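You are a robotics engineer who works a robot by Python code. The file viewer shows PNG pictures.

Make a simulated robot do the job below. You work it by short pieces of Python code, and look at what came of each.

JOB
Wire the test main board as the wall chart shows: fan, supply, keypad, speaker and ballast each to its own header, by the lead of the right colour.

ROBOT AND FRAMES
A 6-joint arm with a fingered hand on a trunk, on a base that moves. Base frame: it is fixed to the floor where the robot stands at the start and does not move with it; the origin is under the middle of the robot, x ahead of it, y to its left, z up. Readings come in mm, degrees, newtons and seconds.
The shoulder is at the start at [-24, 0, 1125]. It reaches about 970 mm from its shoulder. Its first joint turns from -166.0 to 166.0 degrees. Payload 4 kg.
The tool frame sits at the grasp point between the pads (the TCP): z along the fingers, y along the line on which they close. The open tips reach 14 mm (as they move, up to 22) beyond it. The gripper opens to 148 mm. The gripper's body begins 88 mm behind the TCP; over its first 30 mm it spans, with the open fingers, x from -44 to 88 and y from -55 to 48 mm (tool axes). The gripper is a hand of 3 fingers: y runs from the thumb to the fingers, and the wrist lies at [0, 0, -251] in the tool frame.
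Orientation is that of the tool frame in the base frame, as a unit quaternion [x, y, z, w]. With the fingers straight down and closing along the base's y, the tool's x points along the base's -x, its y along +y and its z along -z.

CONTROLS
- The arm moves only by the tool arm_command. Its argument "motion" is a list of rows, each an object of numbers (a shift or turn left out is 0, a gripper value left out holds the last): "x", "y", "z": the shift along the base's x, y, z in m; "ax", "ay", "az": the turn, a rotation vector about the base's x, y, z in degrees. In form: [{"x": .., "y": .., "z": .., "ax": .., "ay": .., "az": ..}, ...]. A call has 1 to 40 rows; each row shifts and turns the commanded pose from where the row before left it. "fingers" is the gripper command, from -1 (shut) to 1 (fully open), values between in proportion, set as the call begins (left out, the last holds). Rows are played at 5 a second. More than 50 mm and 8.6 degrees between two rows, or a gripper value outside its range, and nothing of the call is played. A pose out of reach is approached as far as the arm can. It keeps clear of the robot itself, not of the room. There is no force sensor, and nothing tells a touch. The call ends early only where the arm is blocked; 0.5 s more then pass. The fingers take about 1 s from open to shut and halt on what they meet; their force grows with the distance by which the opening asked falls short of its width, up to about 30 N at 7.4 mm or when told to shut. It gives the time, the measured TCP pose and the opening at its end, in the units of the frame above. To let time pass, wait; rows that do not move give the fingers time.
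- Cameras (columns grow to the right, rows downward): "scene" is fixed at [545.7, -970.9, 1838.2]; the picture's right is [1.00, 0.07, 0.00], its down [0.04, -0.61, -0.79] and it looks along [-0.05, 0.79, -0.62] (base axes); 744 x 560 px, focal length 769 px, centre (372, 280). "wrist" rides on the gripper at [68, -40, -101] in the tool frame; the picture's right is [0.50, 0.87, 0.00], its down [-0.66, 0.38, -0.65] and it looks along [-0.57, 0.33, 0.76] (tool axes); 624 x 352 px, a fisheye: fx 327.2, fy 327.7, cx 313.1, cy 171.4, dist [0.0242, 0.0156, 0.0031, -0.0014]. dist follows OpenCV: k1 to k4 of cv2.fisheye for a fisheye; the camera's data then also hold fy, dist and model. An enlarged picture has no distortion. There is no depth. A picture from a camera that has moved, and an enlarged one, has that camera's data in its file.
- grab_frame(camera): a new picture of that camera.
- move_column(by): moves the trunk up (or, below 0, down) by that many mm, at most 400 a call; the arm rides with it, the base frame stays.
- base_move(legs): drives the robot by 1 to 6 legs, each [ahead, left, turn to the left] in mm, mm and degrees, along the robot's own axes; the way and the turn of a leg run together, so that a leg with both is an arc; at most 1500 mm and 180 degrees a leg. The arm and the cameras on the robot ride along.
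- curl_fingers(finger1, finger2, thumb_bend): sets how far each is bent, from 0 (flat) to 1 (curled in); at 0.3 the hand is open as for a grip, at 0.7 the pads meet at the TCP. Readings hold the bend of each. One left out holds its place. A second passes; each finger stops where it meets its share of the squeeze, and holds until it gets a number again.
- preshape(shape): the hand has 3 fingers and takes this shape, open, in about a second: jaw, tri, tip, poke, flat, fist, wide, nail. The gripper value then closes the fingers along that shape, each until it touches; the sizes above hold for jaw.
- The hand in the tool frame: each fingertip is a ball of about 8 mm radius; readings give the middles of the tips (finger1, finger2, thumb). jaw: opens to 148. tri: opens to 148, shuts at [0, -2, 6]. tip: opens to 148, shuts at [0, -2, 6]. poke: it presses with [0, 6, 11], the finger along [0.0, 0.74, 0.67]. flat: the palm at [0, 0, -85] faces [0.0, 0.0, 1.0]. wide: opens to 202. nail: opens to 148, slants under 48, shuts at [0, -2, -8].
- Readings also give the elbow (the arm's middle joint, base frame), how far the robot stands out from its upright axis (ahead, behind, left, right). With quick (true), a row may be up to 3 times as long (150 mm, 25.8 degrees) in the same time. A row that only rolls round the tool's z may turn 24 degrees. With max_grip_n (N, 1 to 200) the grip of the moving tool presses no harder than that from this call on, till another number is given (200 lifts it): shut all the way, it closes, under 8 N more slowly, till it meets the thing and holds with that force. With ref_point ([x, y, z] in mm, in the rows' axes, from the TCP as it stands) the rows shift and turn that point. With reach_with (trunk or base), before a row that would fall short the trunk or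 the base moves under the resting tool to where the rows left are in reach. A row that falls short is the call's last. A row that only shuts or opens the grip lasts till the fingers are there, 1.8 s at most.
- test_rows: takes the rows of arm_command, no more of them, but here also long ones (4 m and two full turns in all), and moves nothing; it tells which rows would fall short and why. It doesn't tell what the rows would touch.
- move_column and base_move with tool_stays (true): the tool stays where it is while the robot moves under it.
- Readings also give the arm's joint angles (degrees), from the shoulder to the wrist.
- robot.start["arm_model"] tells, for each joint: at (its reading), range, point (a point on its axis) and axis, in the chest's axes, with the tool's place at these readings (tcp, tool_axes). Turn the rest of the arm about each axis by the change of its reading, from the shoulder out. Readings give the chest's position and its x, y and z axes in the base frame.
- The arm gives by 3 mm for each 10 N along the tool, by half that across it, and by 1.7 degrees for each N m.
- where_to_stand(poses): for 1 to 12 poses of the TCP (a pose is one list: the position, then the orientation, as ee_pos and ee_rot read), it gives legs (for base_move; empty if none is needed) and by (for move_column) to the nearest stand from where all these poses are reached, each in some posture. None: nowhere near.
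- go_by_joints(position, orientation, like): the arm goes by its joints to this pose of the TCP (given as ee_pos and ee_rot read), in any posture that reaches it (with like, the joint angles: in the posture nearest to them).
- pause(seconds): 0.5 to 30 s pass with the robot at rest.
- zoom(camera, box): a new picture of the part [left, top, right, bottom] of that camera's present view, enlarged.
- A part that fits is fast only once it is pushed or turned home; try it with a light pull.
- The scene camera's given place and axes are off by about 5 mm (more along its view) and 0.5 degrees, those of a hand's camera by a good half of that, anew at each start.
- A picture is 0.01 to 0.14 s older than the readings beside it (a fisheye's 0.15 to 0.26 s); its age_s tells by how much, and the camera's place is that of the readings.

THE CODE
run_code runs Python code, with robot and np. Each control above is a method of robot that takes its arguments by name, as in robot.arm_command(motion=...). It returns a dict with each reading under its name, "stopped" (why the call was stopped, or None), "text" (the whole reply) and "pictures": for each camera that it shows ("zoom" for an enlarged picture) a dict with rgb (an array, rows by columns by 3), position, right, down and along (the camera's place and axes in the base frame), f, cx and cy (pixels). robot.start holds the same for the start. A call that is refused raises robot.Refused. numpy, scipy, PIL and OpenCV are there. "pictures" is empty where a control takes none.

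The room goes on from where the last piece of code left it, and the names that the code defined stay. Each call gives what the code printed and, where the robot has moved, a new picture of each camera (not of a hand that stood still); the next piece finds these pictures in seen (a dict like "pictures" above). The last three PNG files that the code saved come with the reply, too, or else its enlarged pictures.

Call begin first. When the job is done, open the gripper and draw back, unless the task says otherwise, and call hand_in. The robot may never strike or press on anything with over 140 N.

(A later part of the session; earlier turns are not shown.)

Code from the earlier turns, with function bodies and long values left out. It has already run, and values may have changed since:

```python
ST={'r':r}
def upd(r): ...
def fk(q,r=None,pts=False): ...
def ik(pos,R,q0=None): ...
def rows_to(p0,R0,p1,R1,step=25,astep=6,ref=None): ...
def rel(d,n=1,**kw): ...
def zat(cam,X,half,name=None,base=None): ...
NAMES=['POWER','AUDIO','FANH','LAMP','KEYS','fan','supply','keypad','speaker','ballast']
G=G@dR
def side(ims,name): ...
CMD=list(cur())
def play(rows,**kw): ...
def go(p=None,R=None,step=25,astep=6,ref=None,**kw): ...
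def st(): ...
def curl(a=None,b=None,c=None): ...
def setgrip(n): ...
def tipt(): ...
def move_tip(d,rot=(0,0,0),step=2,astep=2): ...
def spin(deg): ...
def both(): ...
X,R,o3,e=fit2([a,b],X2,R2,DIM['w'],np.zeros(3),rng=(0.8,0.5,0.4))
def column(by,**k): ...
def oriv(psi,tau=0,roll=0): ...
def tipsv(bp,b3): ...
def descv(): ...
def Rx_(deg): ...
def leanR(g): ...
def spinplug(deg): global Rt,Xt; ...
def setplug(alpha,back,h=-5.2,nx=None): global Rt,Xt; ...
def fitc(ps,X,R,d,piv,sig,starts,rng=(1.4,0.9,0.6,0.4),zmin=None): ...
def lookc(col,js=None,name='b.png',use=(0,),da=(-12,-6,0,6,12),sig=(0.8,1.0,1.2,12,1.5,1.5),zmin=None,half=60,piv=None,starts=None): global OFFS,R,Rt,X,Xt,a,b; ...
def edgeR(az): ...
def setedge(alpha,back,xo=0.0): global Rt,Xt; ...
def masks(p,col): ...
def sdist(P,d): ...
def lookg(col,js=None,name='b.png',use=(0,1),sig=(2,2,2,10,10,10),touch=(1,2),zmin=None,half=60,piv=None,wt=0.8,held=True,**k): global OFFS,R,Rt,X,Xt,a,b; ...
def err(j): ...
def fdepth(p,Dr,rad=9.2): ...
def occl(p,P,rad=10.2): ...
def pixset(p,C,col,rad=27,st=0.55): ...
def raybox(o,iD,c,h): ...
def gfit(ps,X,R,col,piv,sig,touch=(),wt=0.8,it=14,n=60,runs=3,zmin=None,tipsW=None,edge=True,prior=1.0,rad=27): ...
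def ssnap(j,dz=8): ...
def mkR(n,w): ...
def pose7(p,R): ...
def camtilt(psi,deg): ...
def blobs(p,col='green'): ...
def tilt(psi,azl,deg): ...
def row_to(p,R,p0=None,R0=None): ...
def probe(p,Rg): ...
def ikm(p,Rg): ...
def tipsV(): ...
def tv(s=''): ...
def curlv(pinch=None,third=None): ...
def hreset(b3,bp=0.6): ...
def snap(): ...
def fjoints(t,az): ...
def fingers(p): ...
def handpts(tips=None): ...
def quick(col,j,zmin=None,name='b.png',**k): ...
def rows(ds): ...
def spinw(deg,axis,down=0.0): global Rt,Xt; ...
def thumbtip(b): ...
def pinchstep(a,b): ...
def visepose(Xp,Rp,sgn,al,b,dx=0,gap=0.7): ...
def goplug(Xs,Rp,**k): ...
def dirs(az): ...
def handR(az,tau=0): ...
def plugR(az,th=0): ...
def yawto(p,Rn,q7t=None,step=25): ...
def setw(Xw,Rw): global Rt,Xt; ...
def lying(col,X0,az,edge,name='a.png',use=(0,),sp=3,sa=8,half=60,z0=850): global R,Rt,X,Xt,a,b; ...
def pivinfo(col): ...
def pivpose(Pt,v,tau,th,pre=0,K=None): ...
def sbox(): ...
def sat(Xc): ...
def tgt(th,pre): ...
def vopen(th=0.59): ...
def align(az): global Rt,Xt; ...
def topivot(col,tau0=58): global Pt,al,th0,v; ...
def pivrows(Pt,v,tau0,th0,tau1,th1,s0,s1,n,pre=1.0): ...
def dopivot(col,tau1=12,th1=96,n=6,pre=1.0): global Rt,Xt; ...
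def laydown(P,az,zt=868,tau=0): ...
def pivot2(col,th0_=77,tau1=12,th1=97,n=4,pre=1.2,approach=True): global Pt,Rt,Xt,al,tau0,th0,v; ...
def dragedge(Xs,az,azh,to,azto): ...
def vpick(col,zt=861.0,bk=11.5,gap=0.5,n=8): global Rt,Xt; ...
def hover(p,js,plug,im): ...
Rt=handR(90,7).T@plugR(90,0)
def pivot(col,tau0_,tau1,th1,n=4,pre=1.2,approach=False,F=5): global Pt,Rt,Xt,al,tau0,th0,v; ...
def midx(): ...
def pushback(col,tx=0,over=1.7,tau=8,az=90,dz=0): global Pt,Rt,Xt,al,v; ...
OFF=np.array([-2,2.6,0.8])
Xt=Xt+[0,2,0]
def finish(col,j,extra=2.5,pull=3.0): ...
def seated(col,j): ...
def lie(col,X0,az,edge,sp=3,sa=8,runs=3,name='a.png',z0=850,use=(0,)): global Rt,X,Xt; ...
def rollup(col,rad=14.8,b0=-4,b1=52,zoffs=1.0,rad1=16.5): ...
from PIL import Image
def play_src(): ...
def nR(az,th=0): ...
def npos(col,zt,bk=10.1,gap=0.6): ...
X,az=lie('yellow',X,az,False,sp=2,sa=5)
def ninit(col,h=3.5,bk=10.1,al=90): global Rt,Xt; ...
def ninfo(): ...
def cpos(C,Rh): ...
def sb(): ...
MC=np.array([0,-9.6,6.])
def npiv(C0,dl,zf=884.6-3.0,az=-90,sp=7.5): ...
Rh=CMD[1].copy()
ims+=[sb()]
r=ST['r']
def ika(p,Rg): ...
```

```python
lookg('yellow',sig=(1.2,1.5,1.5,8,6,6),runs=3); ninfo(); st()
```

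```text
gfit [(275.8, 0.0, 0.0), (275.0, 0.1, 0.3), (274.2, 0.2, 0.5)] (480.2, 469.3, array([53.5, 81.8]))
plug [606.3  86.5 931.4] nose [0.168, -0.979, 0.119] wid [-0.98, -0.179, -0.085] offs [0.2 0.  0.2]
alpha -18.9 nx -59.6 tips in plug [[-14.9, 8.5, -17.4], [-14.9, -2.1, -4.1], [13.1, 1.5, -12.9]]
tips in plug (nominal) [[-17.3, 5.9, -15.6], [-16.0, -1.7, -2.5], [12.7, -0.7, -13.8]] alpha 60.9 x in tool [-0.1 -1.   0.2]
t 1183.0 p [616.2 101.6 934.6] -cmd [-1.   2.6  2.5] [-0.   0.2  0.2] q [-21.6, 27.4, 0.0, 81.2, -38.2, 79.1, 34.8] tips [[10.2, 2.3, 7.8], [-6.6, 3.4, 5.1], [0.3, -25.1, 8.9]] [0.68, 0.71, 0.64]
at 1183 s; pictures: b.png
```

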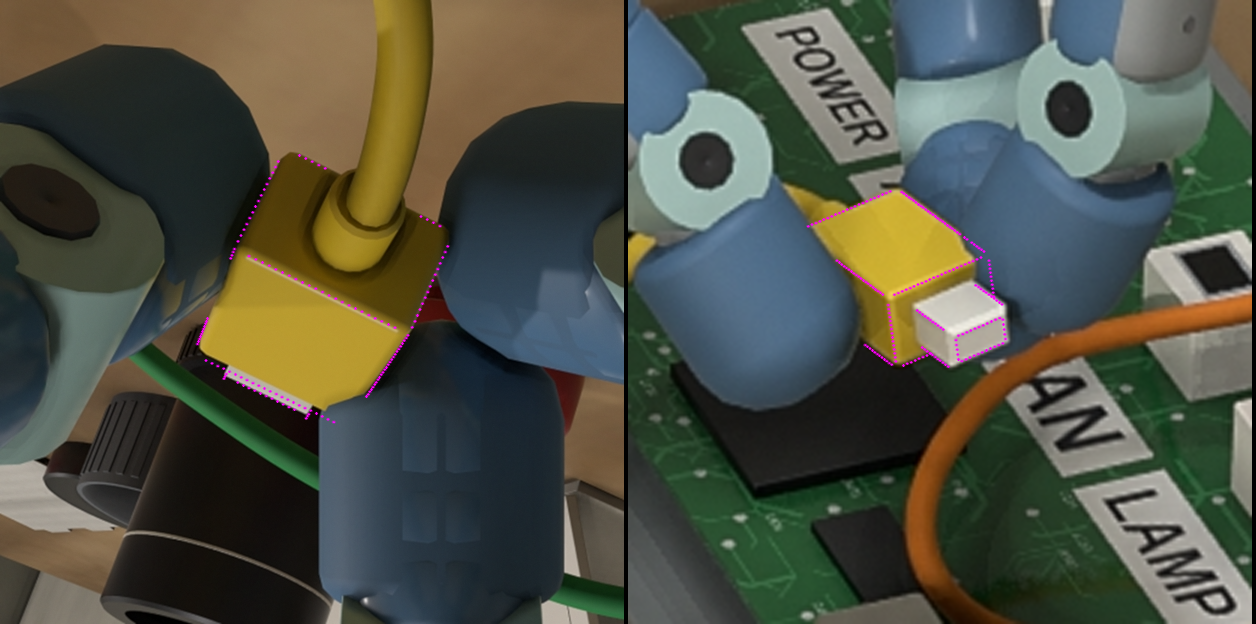

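```python
Rh=handR(-90,-32)
Cc=Xt-10.1*Rt[:,2]
go([607.8,95.5,890],Rh,ref=Cc,step=12); go([607.8,95.5,878.4],Rh,ref=Cc,step=4); ims=[sb()]
print(CMD[0]+CMD[1]@MC)
r=curl(0.70,0.70,0.61); print(r['fingertips'],r['bend']); ims+=[sb()]
side(ims+[snap()],'a.png')
```

```text
[610.2  97.2 878. ]
[[6.5, 4.1, 5.7], [-7.6, 5.5, 5.5], [-0.2, -25.8, 6.5]] [0.7, 0.69, 0.61]
at 1187 s; pictures: scene, wrist, a.png
```

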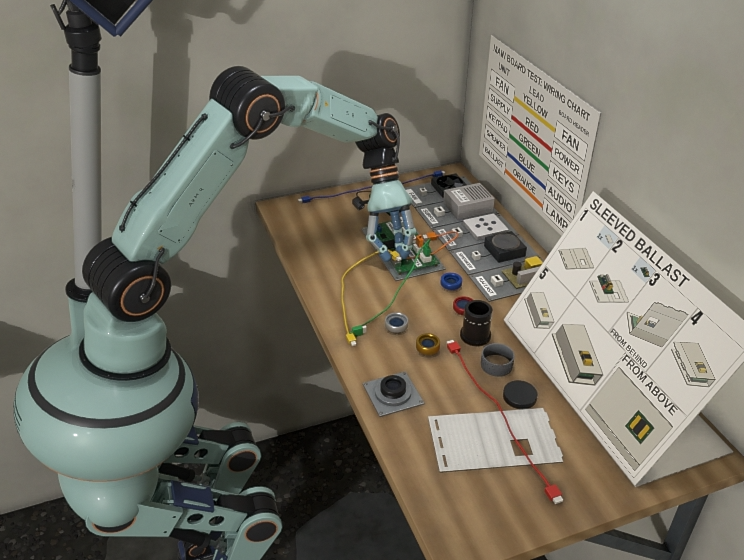

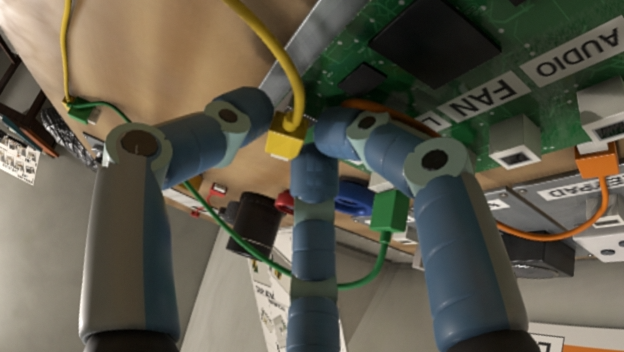

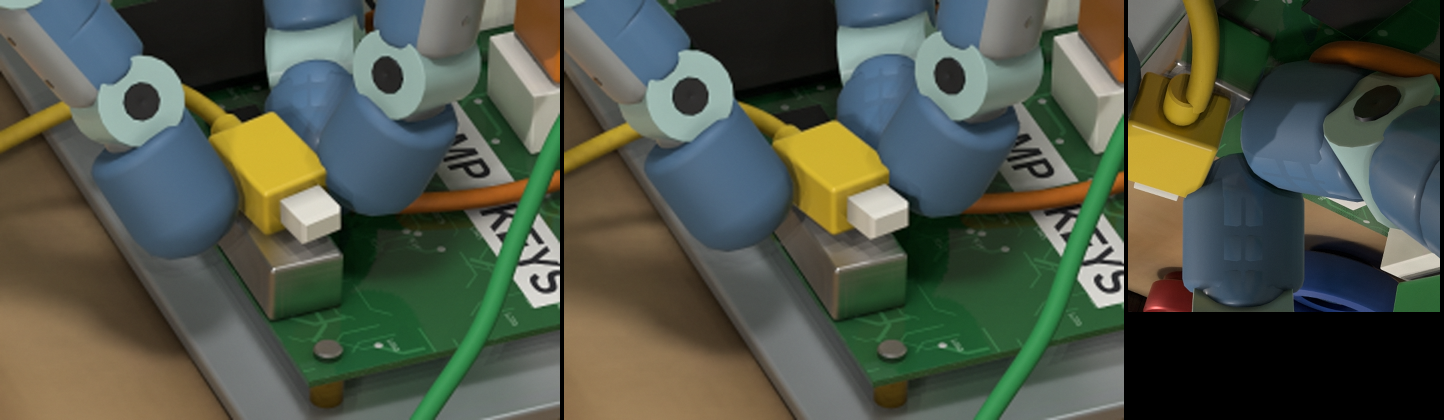

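```python
go([609,96.5,879.3],Rh,ref=MC); ims=[sb()]
r=curl(None,None,0.75); print(r['fingertips'],r['bend']); ims+=[sb()]
rel([0,0,15],3); ims+=[sb()]; side(ims,'a.png')
ninit('yellow',h=0.5,al=58); lookg('yellow',sig=(1.2,1.5,1.5,6,6,6),runs=3); ninfo(); st()
```

```text
[[7.0, 4.3, 6.3], [-7.7, 3.3, 6.6], [1.0, -23.9, 8.0]] [0.7, 0.69, 0.63]
gfit [(273.9, 0.0, 0.0), (273.6, 0.0, 0.1), (273.2, 0.1, 0.2)] (488.1, 482.3, array([52.6, 76.9]))
plug [609.   85.1 898. ] nose [0.122, -0.983, 0.136] wid [-0.991, -0.129, -0.041] offs [0.1 0.  0.1]
alpha -16.4 nx -64.9 tips in plug [[-15.6, 4.4, -17.9], [-14.8, -2.4, -4.1], [12.4, 0.4, -14.5]]
tips in plug (nominal) [[-16.1, 4.4, -18.5], [-14.8, -2.0, -4.8], [12.4, -0.0, -14.8]] alpha 65.8 x in tool [-0.1 -1.   0.1]
t 1189.7 p [618.4 102.3 900.7] -cmd [-0.2  2.7  1.3] [-0.2  0.2  0.1] q [-20.1, 28.3, 0.0, 83.6, -35.6, 73.3, 34.9] tips [[7.0, 4.3, 6.3], [-8.4, 4.8, 5.9], [-0.1, -23.3, 7.0]] [0.7, 0.69, 0.63]
at 1190 s; pictures: scene, wrist, a.png, b.png
```

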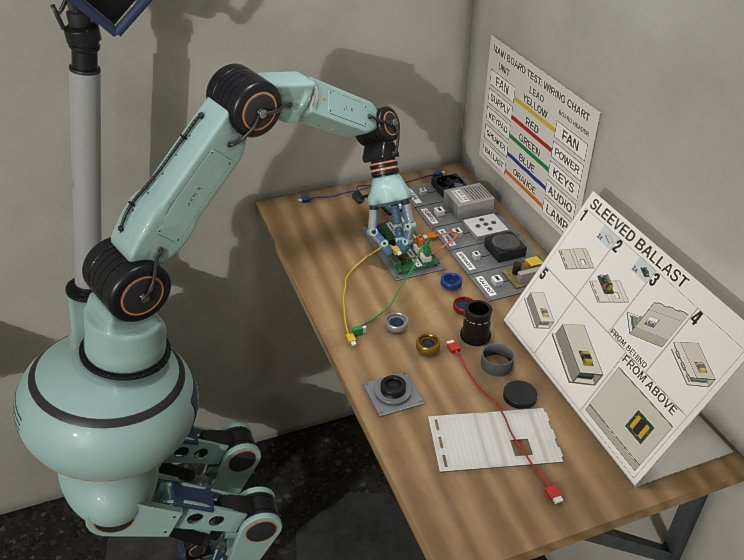

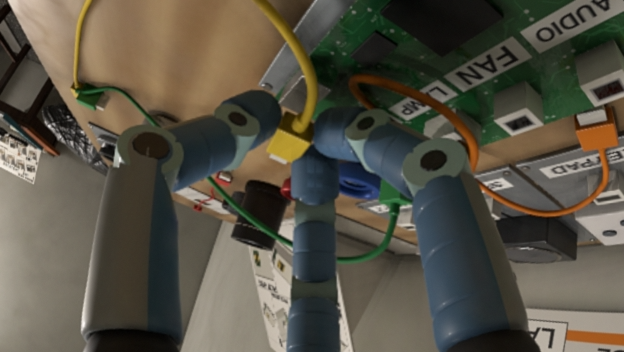

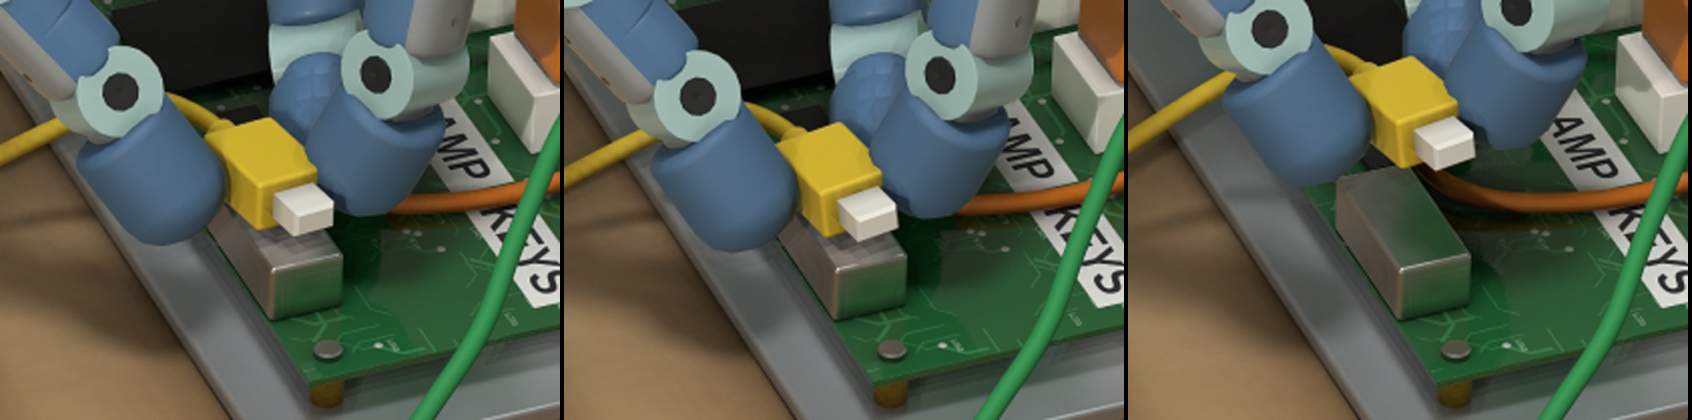

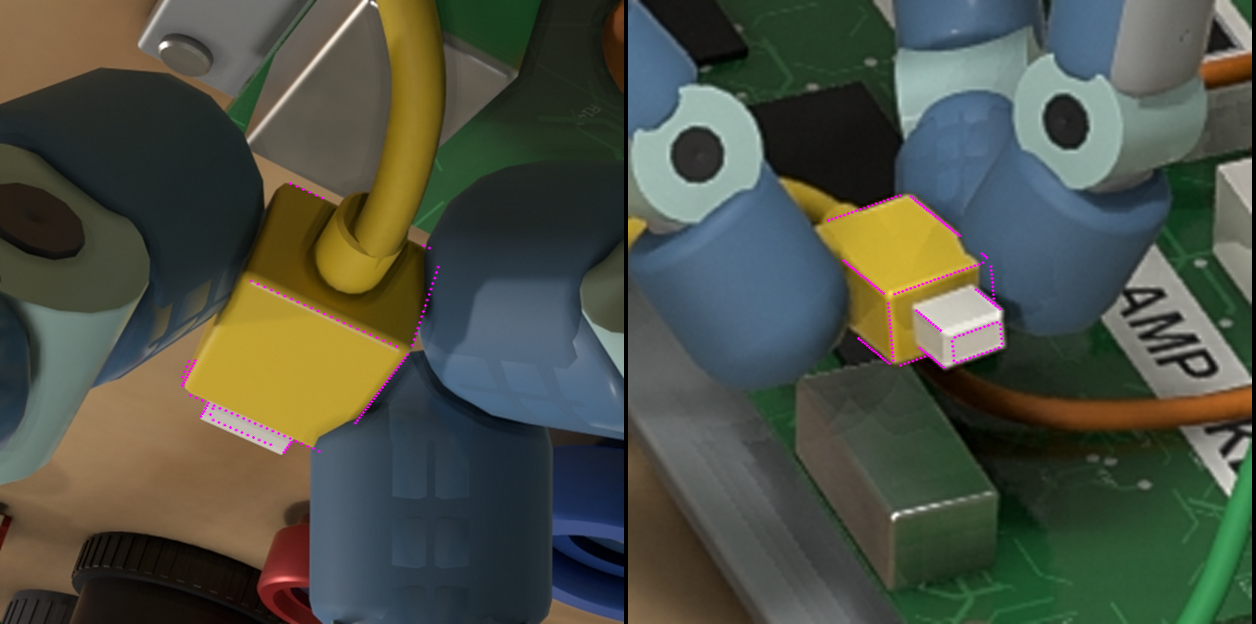

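```python
setgrip(20); r=curl(None,None,0.75); print(r['fingertips'],r['bend'])
upd(robot.pause(seconds=2))
lookg('yellow',sig=(1.2,1.5,1.5,6,6,6),runs=3); ninfo(); st()
```

```text
[[8.1, 2.8, 4.9], [-7.5, 4.0, 5.9], [0.0, -21.5, 9.1]] [0.7, 0.7, 0.66]
gfit [(240.7, 0.0, 0.0), (240.5, 0.0, 0.4), (239.9, 0.1, 0.5)] (439.8, 424.0, array([42.1, 72. ]))
plug [608.9  84.7 896.9] nose [0.107, -0.987, 0.117] wid [-0.985, -0.122, -0.126] offs [ 0.4 -0.   0.2]
alpha -13.8 nx -63.9 tips in plug [[-14.0, 4.1, -19.9], [-14.5, -1.6, -5.4], [10.9, 0.9, -13.4]]
tips in plug (nominal) [[-15.6, 5.2, -18.8], [-15.1, -1.5, -5.2], [10.5, -1.4, -14.5]] alpha 64.6 x in tool [-0.  -1.   0.2]
t 1193.3 p [618.4 102.2 900.6] -cmd [-0.2  2.5  1.2] [-0.2  0.3  0.1] q [-20.1, 28.4, 0.0, 83.6, -35.6, 73.3, 34.9] tips [[8.1, 2.8, 4.9], [-7.5, 4.0, 5.9], [0.0, -21.5, 9.1]] [0.7, 0.7, 0.66]
at 1193 s; pictures: scene, wrist, b.png
```

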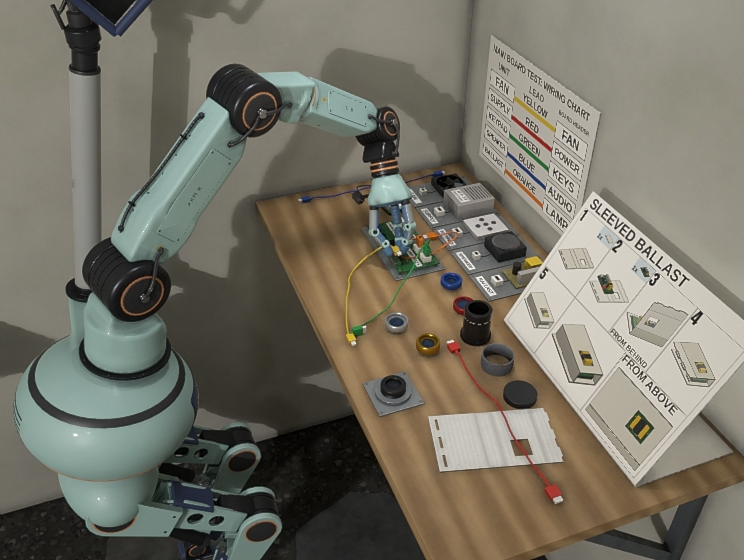

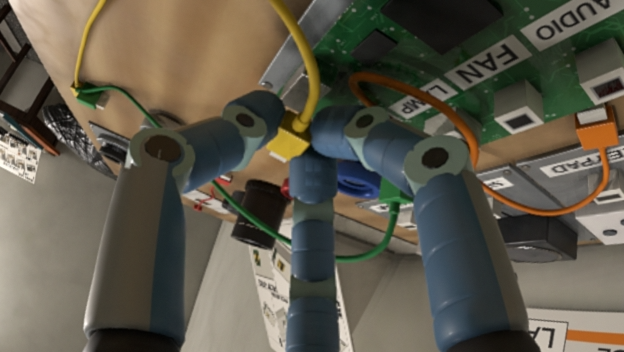

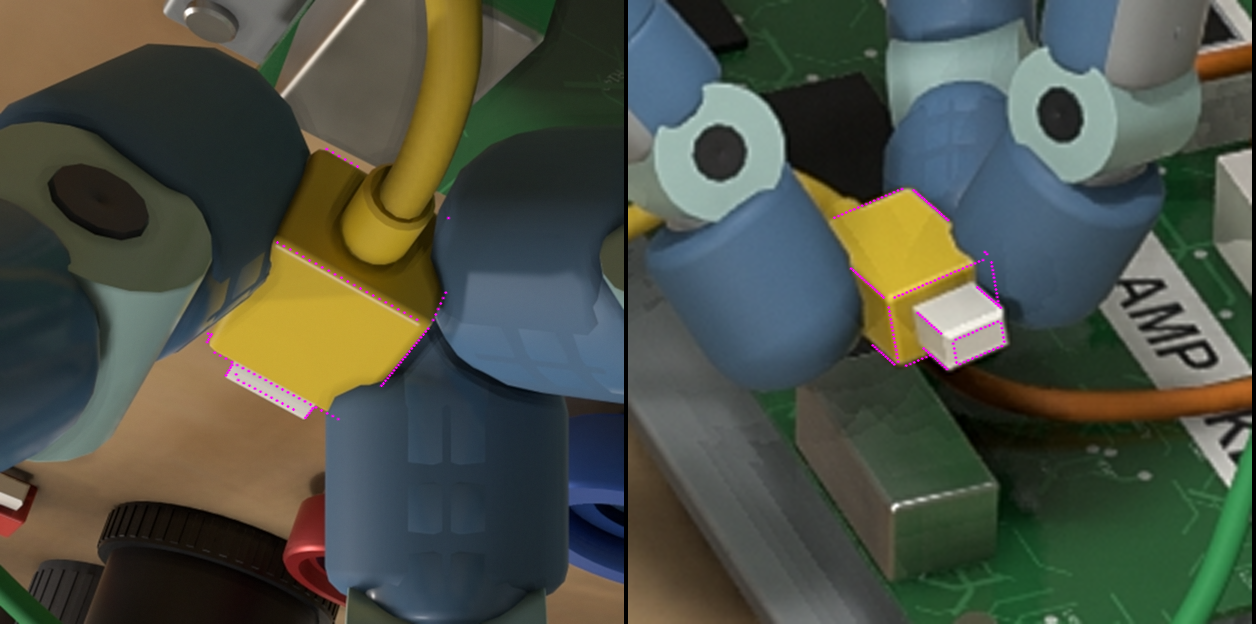

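```python
setgrip(8); r=curl(0.70,0.70,0.75); print(r['fingertips'],r['bend'])
go([600,120,950],handR(-90,0),ref=MC,step=12)
go([600,150,960],handR(-180,0),ref=MC,step=12,astep=7)
column(150,tool_stays=True); st(); r=ST['r']; print(r['chest position'],r['chest axes'],r['stands out'])
Rg=handR(180,54); p=G[2]+[0,0,60]-Rg@MC; print(ika(p,Rg))
```

```text
[[6.8, 5.6, 6.4], [-8.2, 6.9, 7.0], [-0.1, -19.1, 7.9]] [0.69, 0.69, 0.66]
column None [-300.0, 17.0] [597.2 142.3 968.2]
t 1202.5 p [597.2 142.3 968.2] -cmd [-2.8  1.9  2.2] [0.  0.1 0.3] q [-10.7, 28.7, 0.0, 100.7, -1.3, 44.9, 100.8] tips [[6.8, 5.6, 6.4], [-8.2, 6.9, 7.0], [-0.1, -19.1, 7.9]] [0.69, 0.69, 0.66]
[34.6, 73.2, 1153.9] [[0.9042, 0.4149, -0.1019], [-0.4171, 0.9089, 0.0], [0.0926, 0.0425, 0.9948]] [583.0, 260.0, 337.0, 260.0]
[[-14.0, 34.0, 0.0, 127.0, 18.0, -42.0, 83.0]]
at 1203 s; pictures: scene, wrist
```

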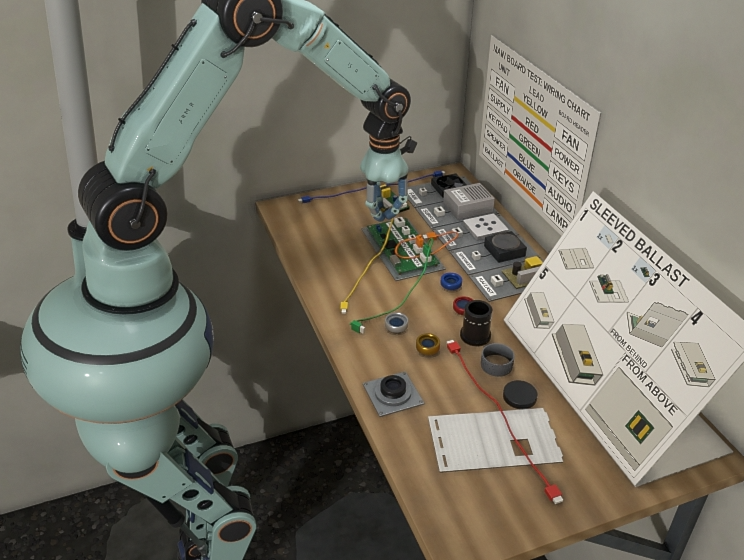

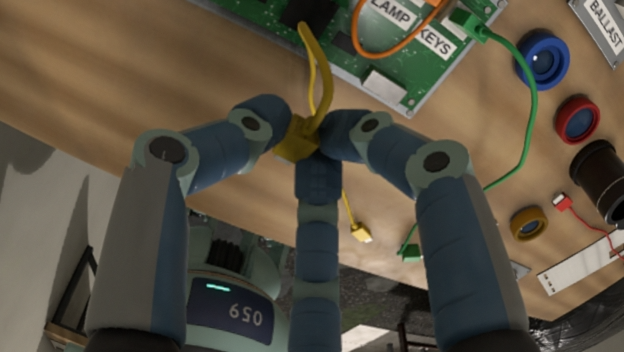

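```python
lookg('yellow',sig=(2,2,2,10,10,14),runs=3); ninfo(); st()
```

```text
gfit [(135.1, 0.0, 0.0), (131.9, 0.7, 1.9), (128.5, 1.0, 3.6)] (301.4, 286.4, array([36.4, 14.3]))
plug [585.9 149.3 958. ] nose [-0.953, -0.029, -0.3] wid [-0.005, 0.997, -0.082] offs [-0.3  0.  -0.1]
alpha -4.4 nx -72.4 tips in plug [[-13.1, 2.6, -18.5], [-14.4, -1.2, -4.0], [11.6, 0.0, -12.0]]
tips in plug (nominal) [[-12.3, 2.4, -19.4], [-12.3, -2.2, -4.9], [11.5, -1.3, -12.5]] alpha 72.4 x in tool [ 0.  -1.   0.1]
t 1202.5 p [597.2 142.3 968.2] -cmd [-2.8  1.9  2.2] [0.  0.1 0.3] q [-10.7, 28.7, 0.0, 100.7, -1.3, 44.9, 100.8] tips [[6.8, 5.6, 6.4], [-8.2, 6.9, 7.0], [-0.1, -19.1, 7.9]] [0.69, 0.69, 0.66]
at 1203 s; pictures: b.png
```

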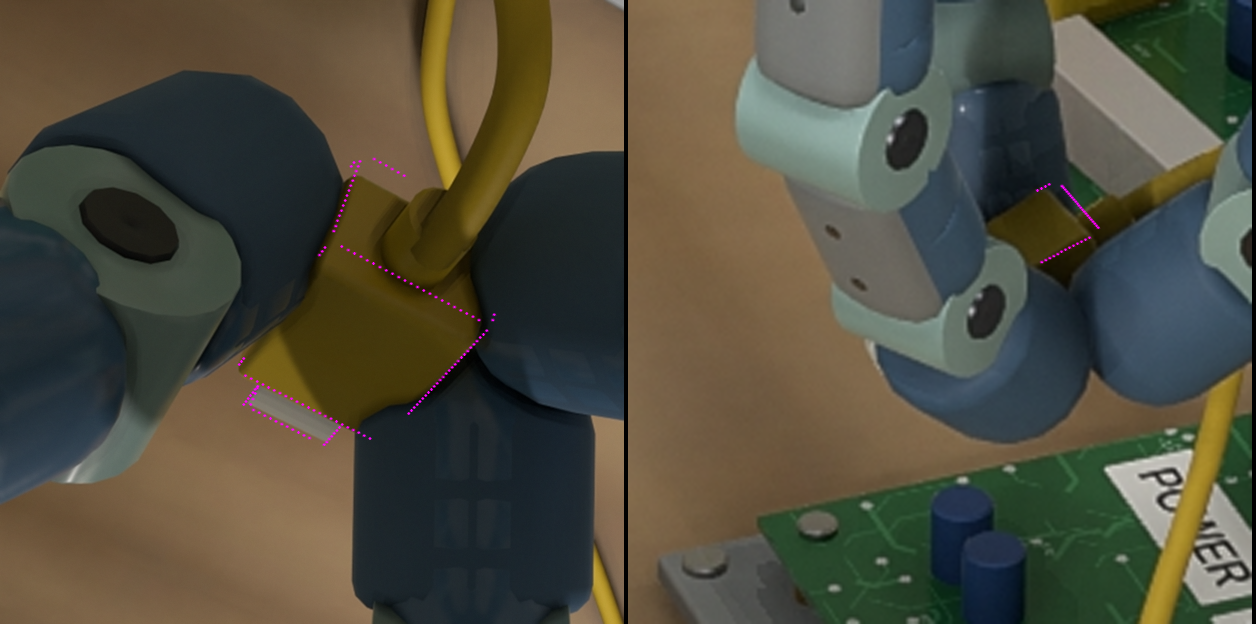

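```python
def jrows(p,Rg,seed,dq=7):
    qa,ok=ik(CMD[0],CMD[1]); qb,ok2=ik(np.array(p,float),Rg,np.array(seed,float)); assert ok and ok2,(qa,qb)
    n=int(np.ceil(np.abs(qb-qa).max()/dq*1.25)); out=[]; p0,R0=CMD[0].copy(),CMD[1].copy(); path=[]
    for s in np.linspace(0,1,n+1)[1:]:
        p1,R1=fk(qa+(qb-qa)*s) if s<1 else (np.array(p,float),Rg)
        out+=rows_to(p0,R0,p1,R1,step=45,astep=8.3); p0,R0=p1,R1; path.append(p1)
    print(qa.round(),qb.round(),len(out),'path',np.array(path)[::max(1,n//5)].round().tolist()); return out
Rg=handR(180,54); p=G[2]+[0,0,70]-Rg@MC
rw=jrows(p,Rg,[-14,34,0,127,18,-42,83])
print(robot.test_rows(motion=rw)['text'][:600])
```

```text
[-10.  29.   0. 100.  -2.  45. 101.] [-14.  32.   0. 127.  19. -40.  82.] 16 path [[607.0, 148.0, 957.0], [628.0, 167.0, 937.0], [646.0, 176.0, 927.0], [660.0, 175.0, 926.0], [667.0, 164.0, 934.0], [668.0, 145.0, 951.0]]
every row is in reach
fingertips at the last pose, as now bent (base frame): [[552.0, 413.0, 956.0], [545.0, 409.0, 943.0], [539.0, 435.0, 949.0]]
at 1203 s; pictures: scene, wrist
```

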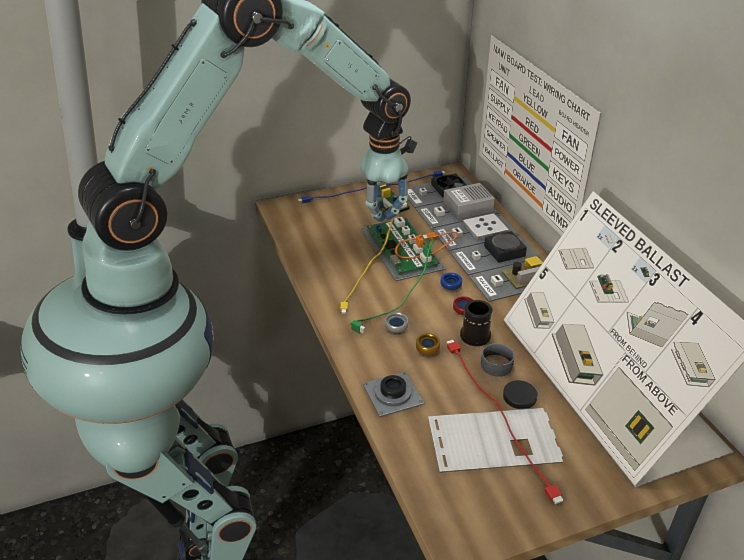

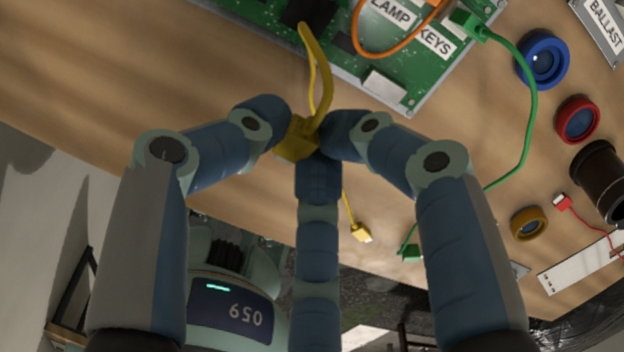

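```python
rel([-10,0,12])
p=np.array([620,155,965])-Rg@MC
rw=jrows(p,Rg,[-14,34,0,127,18,-42,83]); r=play(rw); print(r['stopped']); st(); print(CMD[0]-p)
```

```text
[-11.  27.   0. 103.  -2.  45. 101.] [-17.  26.   0. 137.  20. -44.  83.] 16 path [[595.0, 149.0, 969.0], [608.0, 170.0, 948.0], [618.0, 181.0, 938.0], [624.0, 179.0, 939.0], [623.0, 167.0, 949.0], [615.0, 145.0, 969.0]]
None
t 1206.9 p [613.2 147.3 971.6] -cmd [-1.9  1.9  3.1] [-0.4  0.2  0.6] q [-17.0, 25.8, 0.0, 137.4, 20.8, -43.8, 82.6] tips [[6.8, 5.6, 6.4], [-8.2, 6.9, 7.0], [-0.1, -19.1, 7.9]] [0.69, 0.69, 0.66]
[0. 0. 0.]
at 1207 s; pictures: scene, wrist
```

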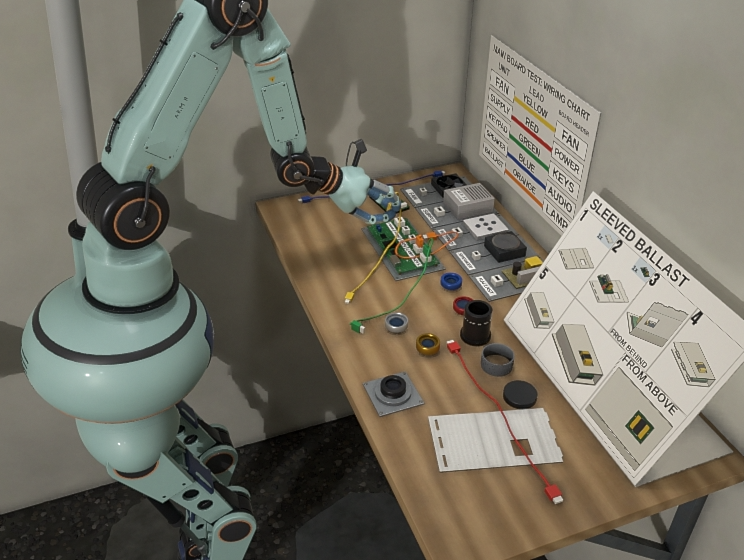

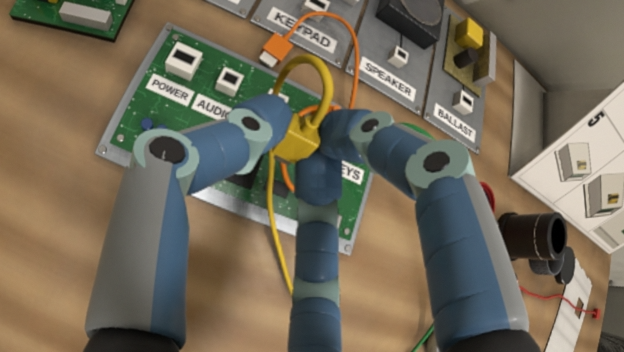

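```python
ninit('yellow',h=-0.5,al=64,bk=12); Xt=Xt+[0,2,0]; lookg('yellow',sig=(2,2,2,8,8,10),runs=3); ninfo()
z=zat('scene',np.array([630,150,915.]),70,'a.png')
```

```text
gfit [(149.0, 0.0, 0.0), (149.0, 0.1, 0.1), (148.5, 0.1, 0.2)] (297.5, 292.0, array([41. , 20.8]))
plug [616.  153.3 952.8] nose [-0.258, -0.051, -0.965] wid [0.046, 0.997, -0.065] offs [-0.2  0.  -0. ]
alpha -6.6 nx -68.7 tips in plug [[-13.1, 2.0, -20.8], [-14.2, -2.8, -6.6], [11.7, -0.8, -14.9]]
tips in plug (nominal) [[-12.3, 1.9, -21.7], [-12.1, -3.6, -7.6], [11.6, -2.1, -15.5]] alpha 68.8 x in tool [-0.  -1.   0.1]
at 1207 s; pictures: b.png, a.png
```

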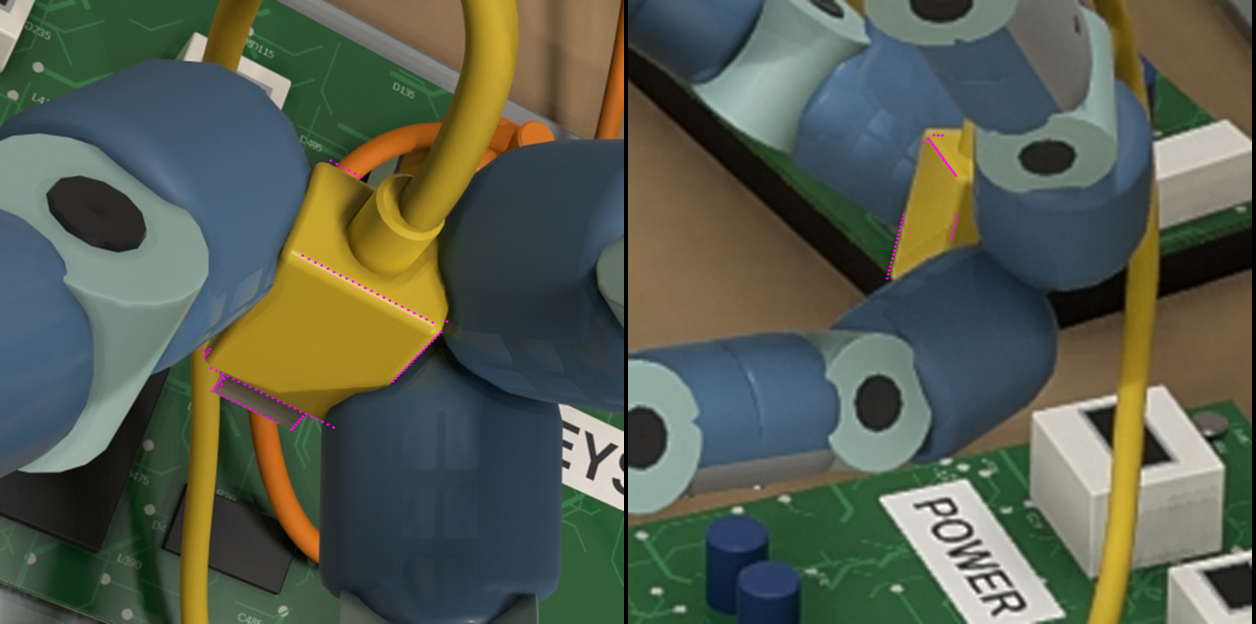

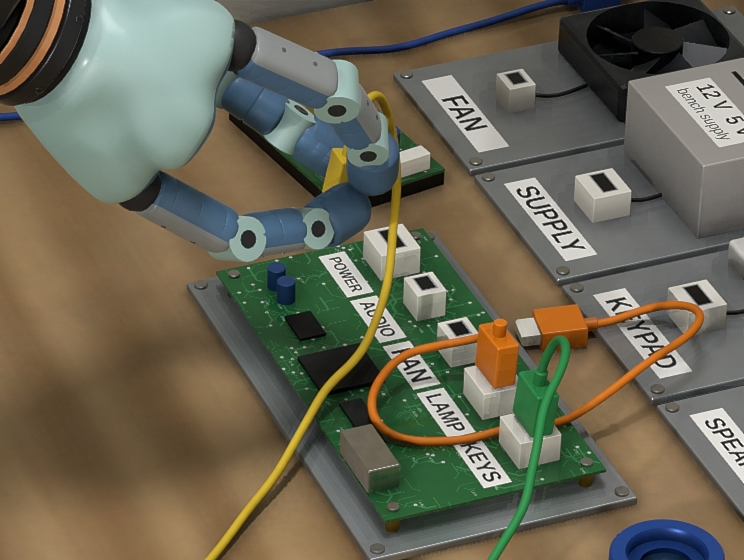

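```python
go([690,235,965],Rg,ref=MC,step=15); go([688,225,925],Rg,ref=MC,step=10); go([685,191,915],Rg,ref=MC,step=8)
lookg('yellow',js=[0,1,2],sig=(1.5,1.5,1.5,6,6,6),runs=3); ninfo(); st()
z=zat('scene',np.array([660,170,890.]),60,'a.png')
```

```text
camfix [ 0.6 -0.5 -0.3] 127.0
gfit [(160.6, 0.0, 0.0), (160.3, 0.0, 0.1), (160.0, 0.0, 0.1)] (322.7, 313.6, array([42.4, 25.6]))
plug [682.2 190.  902.5] nose [-0.248, -0.05, -0.968] wid [0.039, 0.997, -0.062] offs [-0.4  0.1 -0.1]
alpha -6.3 nx -68.1 tips in plug [[-13.4, 2.8, -19.6], [-14.3, -2.6, -6.3], [11.4, 0.1, -13.7]]
tip-slot [  7.6 -37.7  17.4] shoulder [  9.6 -37.3  25.2] rot err [-3.2 14.3 -2.7]
tips in plug (nominal) [[-12.6, 2.6, -20.5], [-12.3, -3.0, -6.4], [11.3, -1.1, -14.3]] alpha 68.3 x in tool [-0.  -1.   0.1]
t 1212.0 p [679.3 184.5 920.2] -cmd [-0.8  3.1  1.7] [-0.5  0.2  0.4] q [-19.1, 38.2, 0.0, 122.5, 24.5, -41.7, 80.3] tips [[6.8, 5.6, 6.4], [-7.5, 6.7, 6.3], [-0.1, -19.1, 7.9]] [0.69, 0.69, 0.66]
at 1212 s; pictures: scene, wrist, b.png, a.png
```

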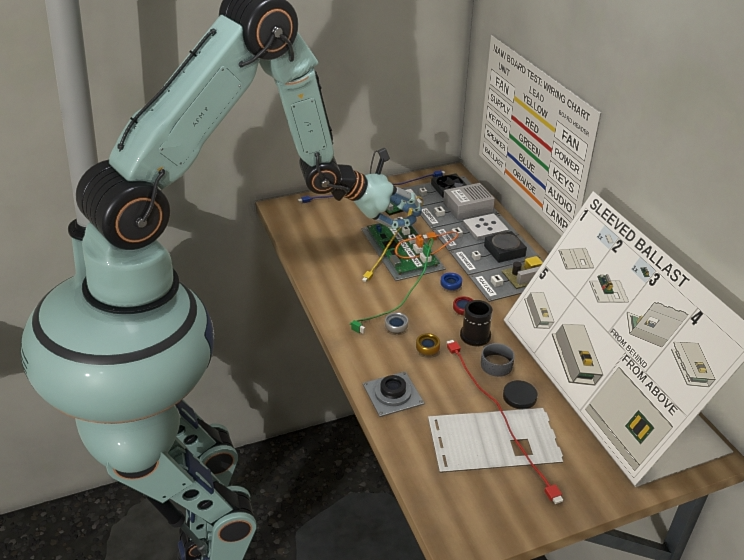

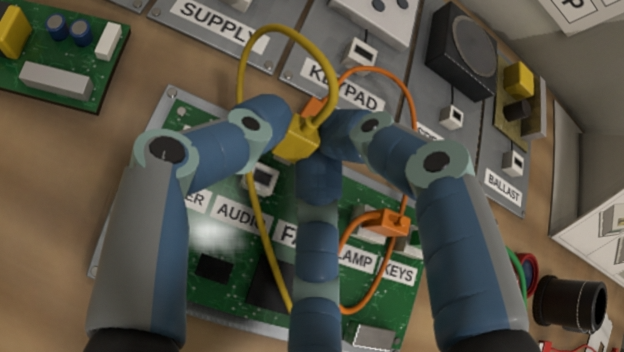

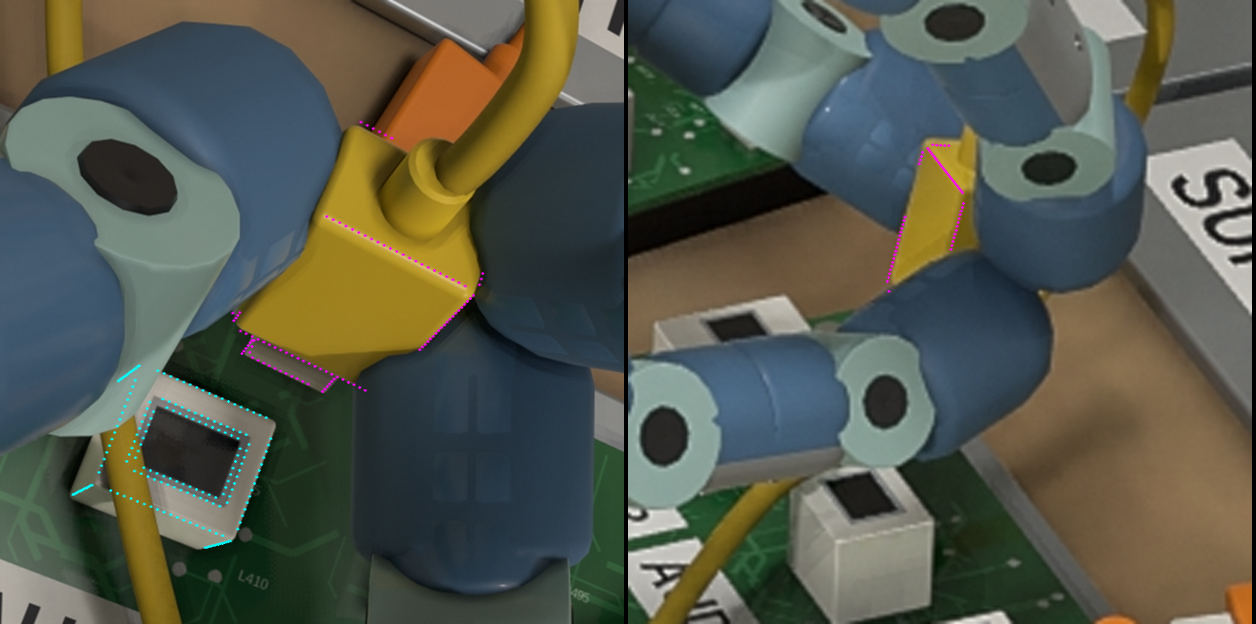

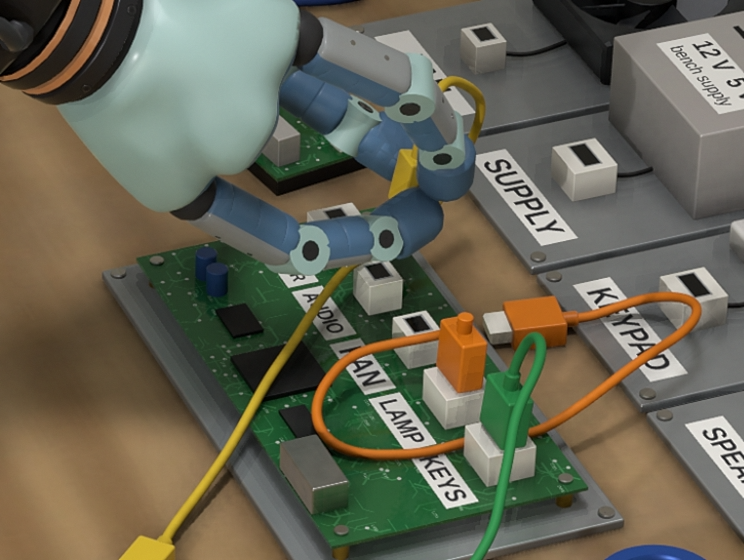

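```python
tip=X+8*R[:,2]
move_tip([684.5-tip[0],190.5-tip[1],0],step=4); move_tip([0,0,874-tip[2]],step=5)
def wz(Xc=None,half=45):
    z=zat('wrist',CMD[0]+OFF+CMD[1]@tipt() if Xc is None else Xc,half); return np.array(Image.fromarray(z['rgb']).resize((420,420)))
def sz(Xc,half=24):
    z=zat('scene',np.array(Xc,float),half); return np.array(Image.fromarray(z['rgb']).resize((560,420)))
ims=[wz()]
rel([-10.5,0,0],4); ims+=[wz(),sz([675,185,885])]
rel([4,0,0],2); rel([0,0,10],2); side(ims,'a.png')
ninit('yellow',h=0,al=56,bk=13); Xt=Xt+[0,2,0]; lookg('yellow',js=[1],sig=(1.5,1.5,1.5,6,6,6),runs=3); ninfo(); st()
```

```text
camfix [ 0.2 -1.3 -0.7] 159.2
gfit [(119.0, 0.0, 0.0), (117.9, 0.1, 1.0), (116.5, 0.2, 1.2)] (243.4, 230.7, array([32.3, 19. ]))
plug [682.2 190.8 892. ] nose [-0.073, -0.039, -0.997] wid [-0.003, 0.999, -0.039] offs [-0.1 -0.1 -0.1]
alpha -3.4 nx -58.1 tips in plug [[-13.4, 2.3, -19.5], [-14.1, -6.4, -6.5], [11.5, -0.2, -13.6]]
tip-slot [ 9.1 -0.6  6.6] shoulder [ 9.7 -0.3 14.6] rot err [-2.2  4.2  0.1]
tips in plug (nominal) [[-12.5, 2.4, -20.4], [-12.1, -5.6, -7.5], [11.5, -1.4, -14.5]] alpha 58.2 x in tool [-0. -1.  0.]
t 1216.8 p [675.6 185.7 910.4] -cmd [-2.3  3.3  2.7] [-0.4  0.1  0.5] q [-19.3, 39.6, 0.0, 122.5, 24.2, -43.0, 81.0] tips [[6.8, 5.6, 6.4], [-8.8, 6.7, 5.8], [-0.1, -19.1, 7.9]] [0.69, 0.69, 0.66]
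at 1217 s; pictures: scene, wrist, a.png, b.png
```

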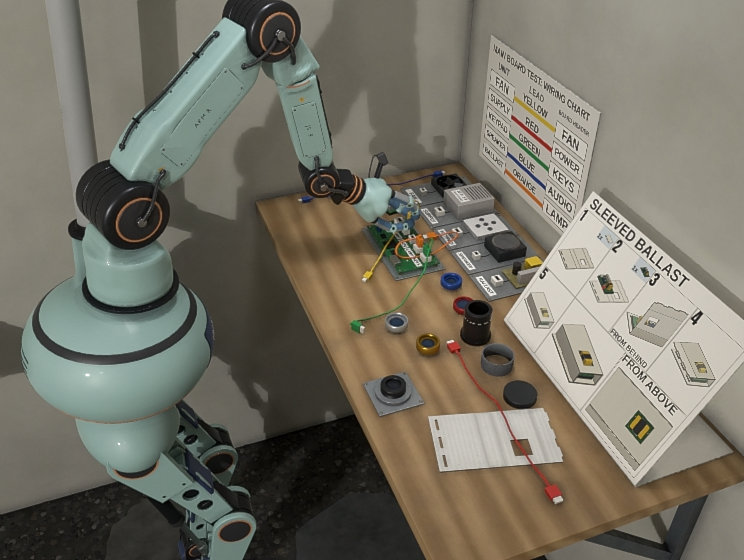

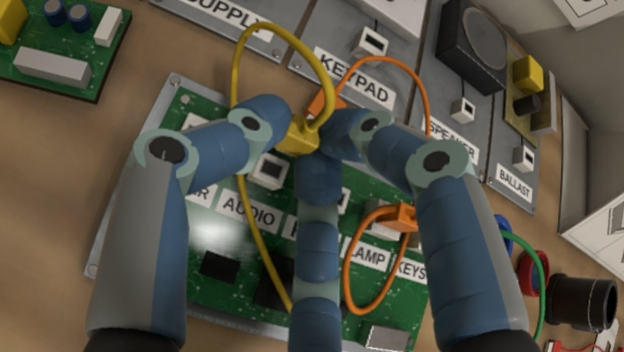

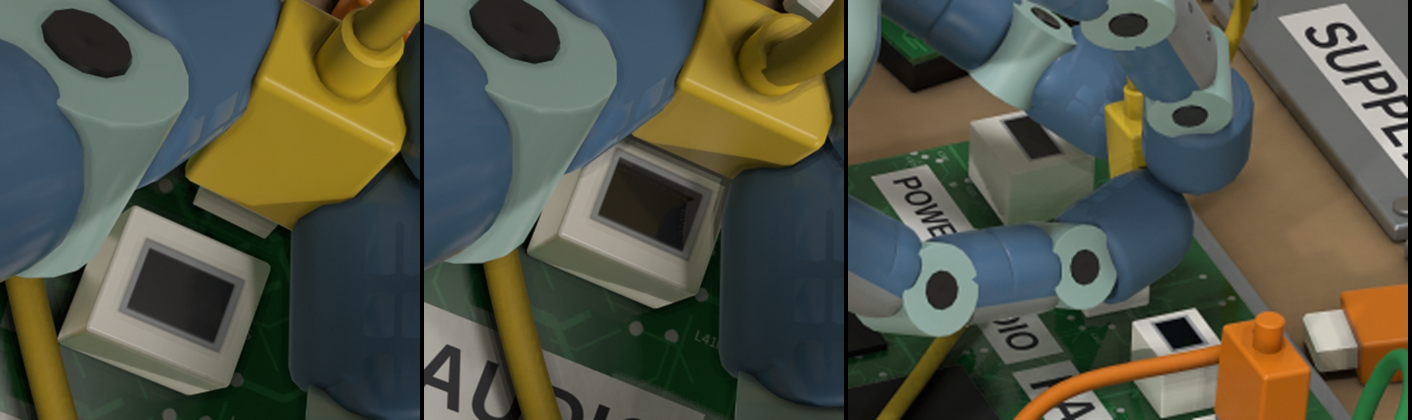

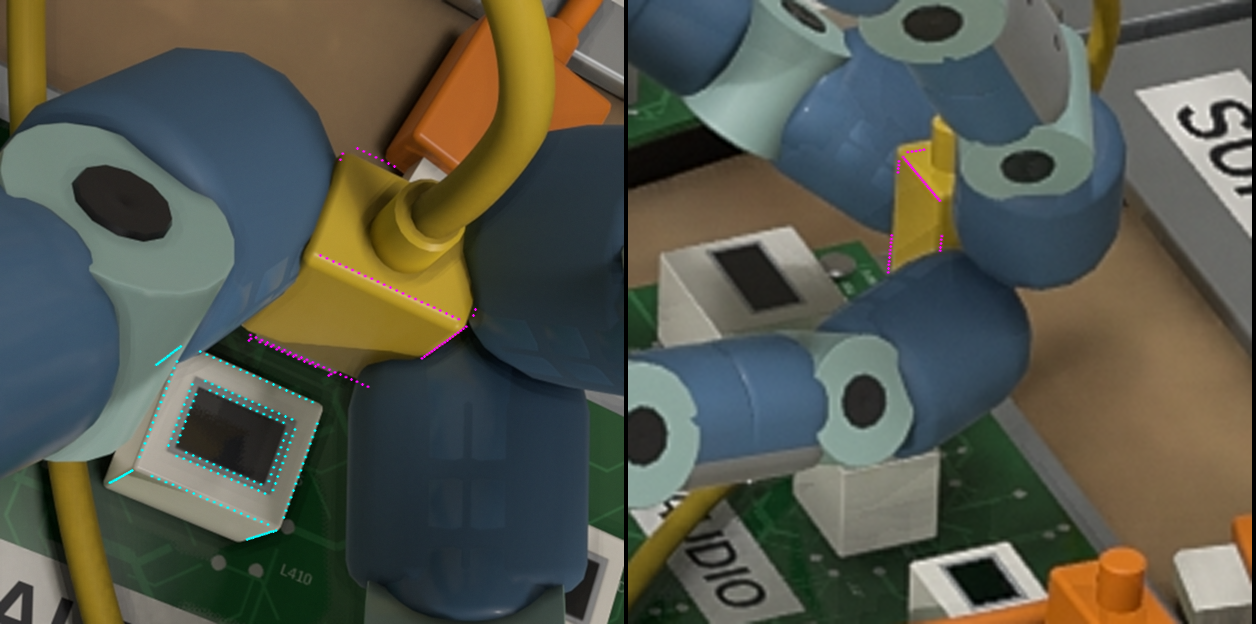

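```python
e,re=err(2); print(e,re)
move_tip([0,0,16-e[2]],rot=-re*0.7,step=5); move_tip([-e[0],-e[1],0],step=8); move_tip([0,0,-10],step=4)
lookg('yellow',js=[2],sig=(1,1,1,3,3,3),runs=3); ninfo(); st()
side([sz([670,150,888],30)],'a.png')
```

```text
[ 9.1 35.5  6.5] [-2.2  4.2  0.1]
camfix [ 0.4 -0.7 -0.7] 83.4
gfit [(126.5, 0.0, 0.0), (125.8, 0.1, 0.2), (125.8, 0.0, 0.1)] (256.5, 245.6, array([29.4, 23.8]))
plug [673.1 155.7 891.6] nose [-0.012, -0.018, -1.0] wid [-0.007, 1.0, -0.018] offs [-0.5  0.1 -0.2]
alpha -3.7 nx -57.5 tips in plug [[-13.5, 2.4, -19.7], [-14.1, -6.4, -6.8], [11.4, -0.0, -13.9]]
tip-slot [0.5 0.5 6.2] shoulder [ 0.6  0.7 14.2] rot err [-1.1  0.7  0.4]
tips in plug (nominal) [[-12.6, 2.5, -20.6], [-12.2, -5.6, -7.8], [11.4, -1.1, -14.8]] alpha 57.6 x in tool [-0. -1.  0.]
t 1220.0 p [666.2 149.8 909.8] -cmd [-1.3  3.6  3. ] [-0.7  0.1  0.3] q [-14.5, 40.0, 0.0, 127.2, 15.2, -50.3, 87.3] tips [[6.8, 5.6, 6.4], [-8.8, 6.7, 5.8], [-0.1, -19.1, 7.9]] [0.69, 0.69, 0.66]
at 1220 s; pictures: scene, wrist, b.png, a.png
```

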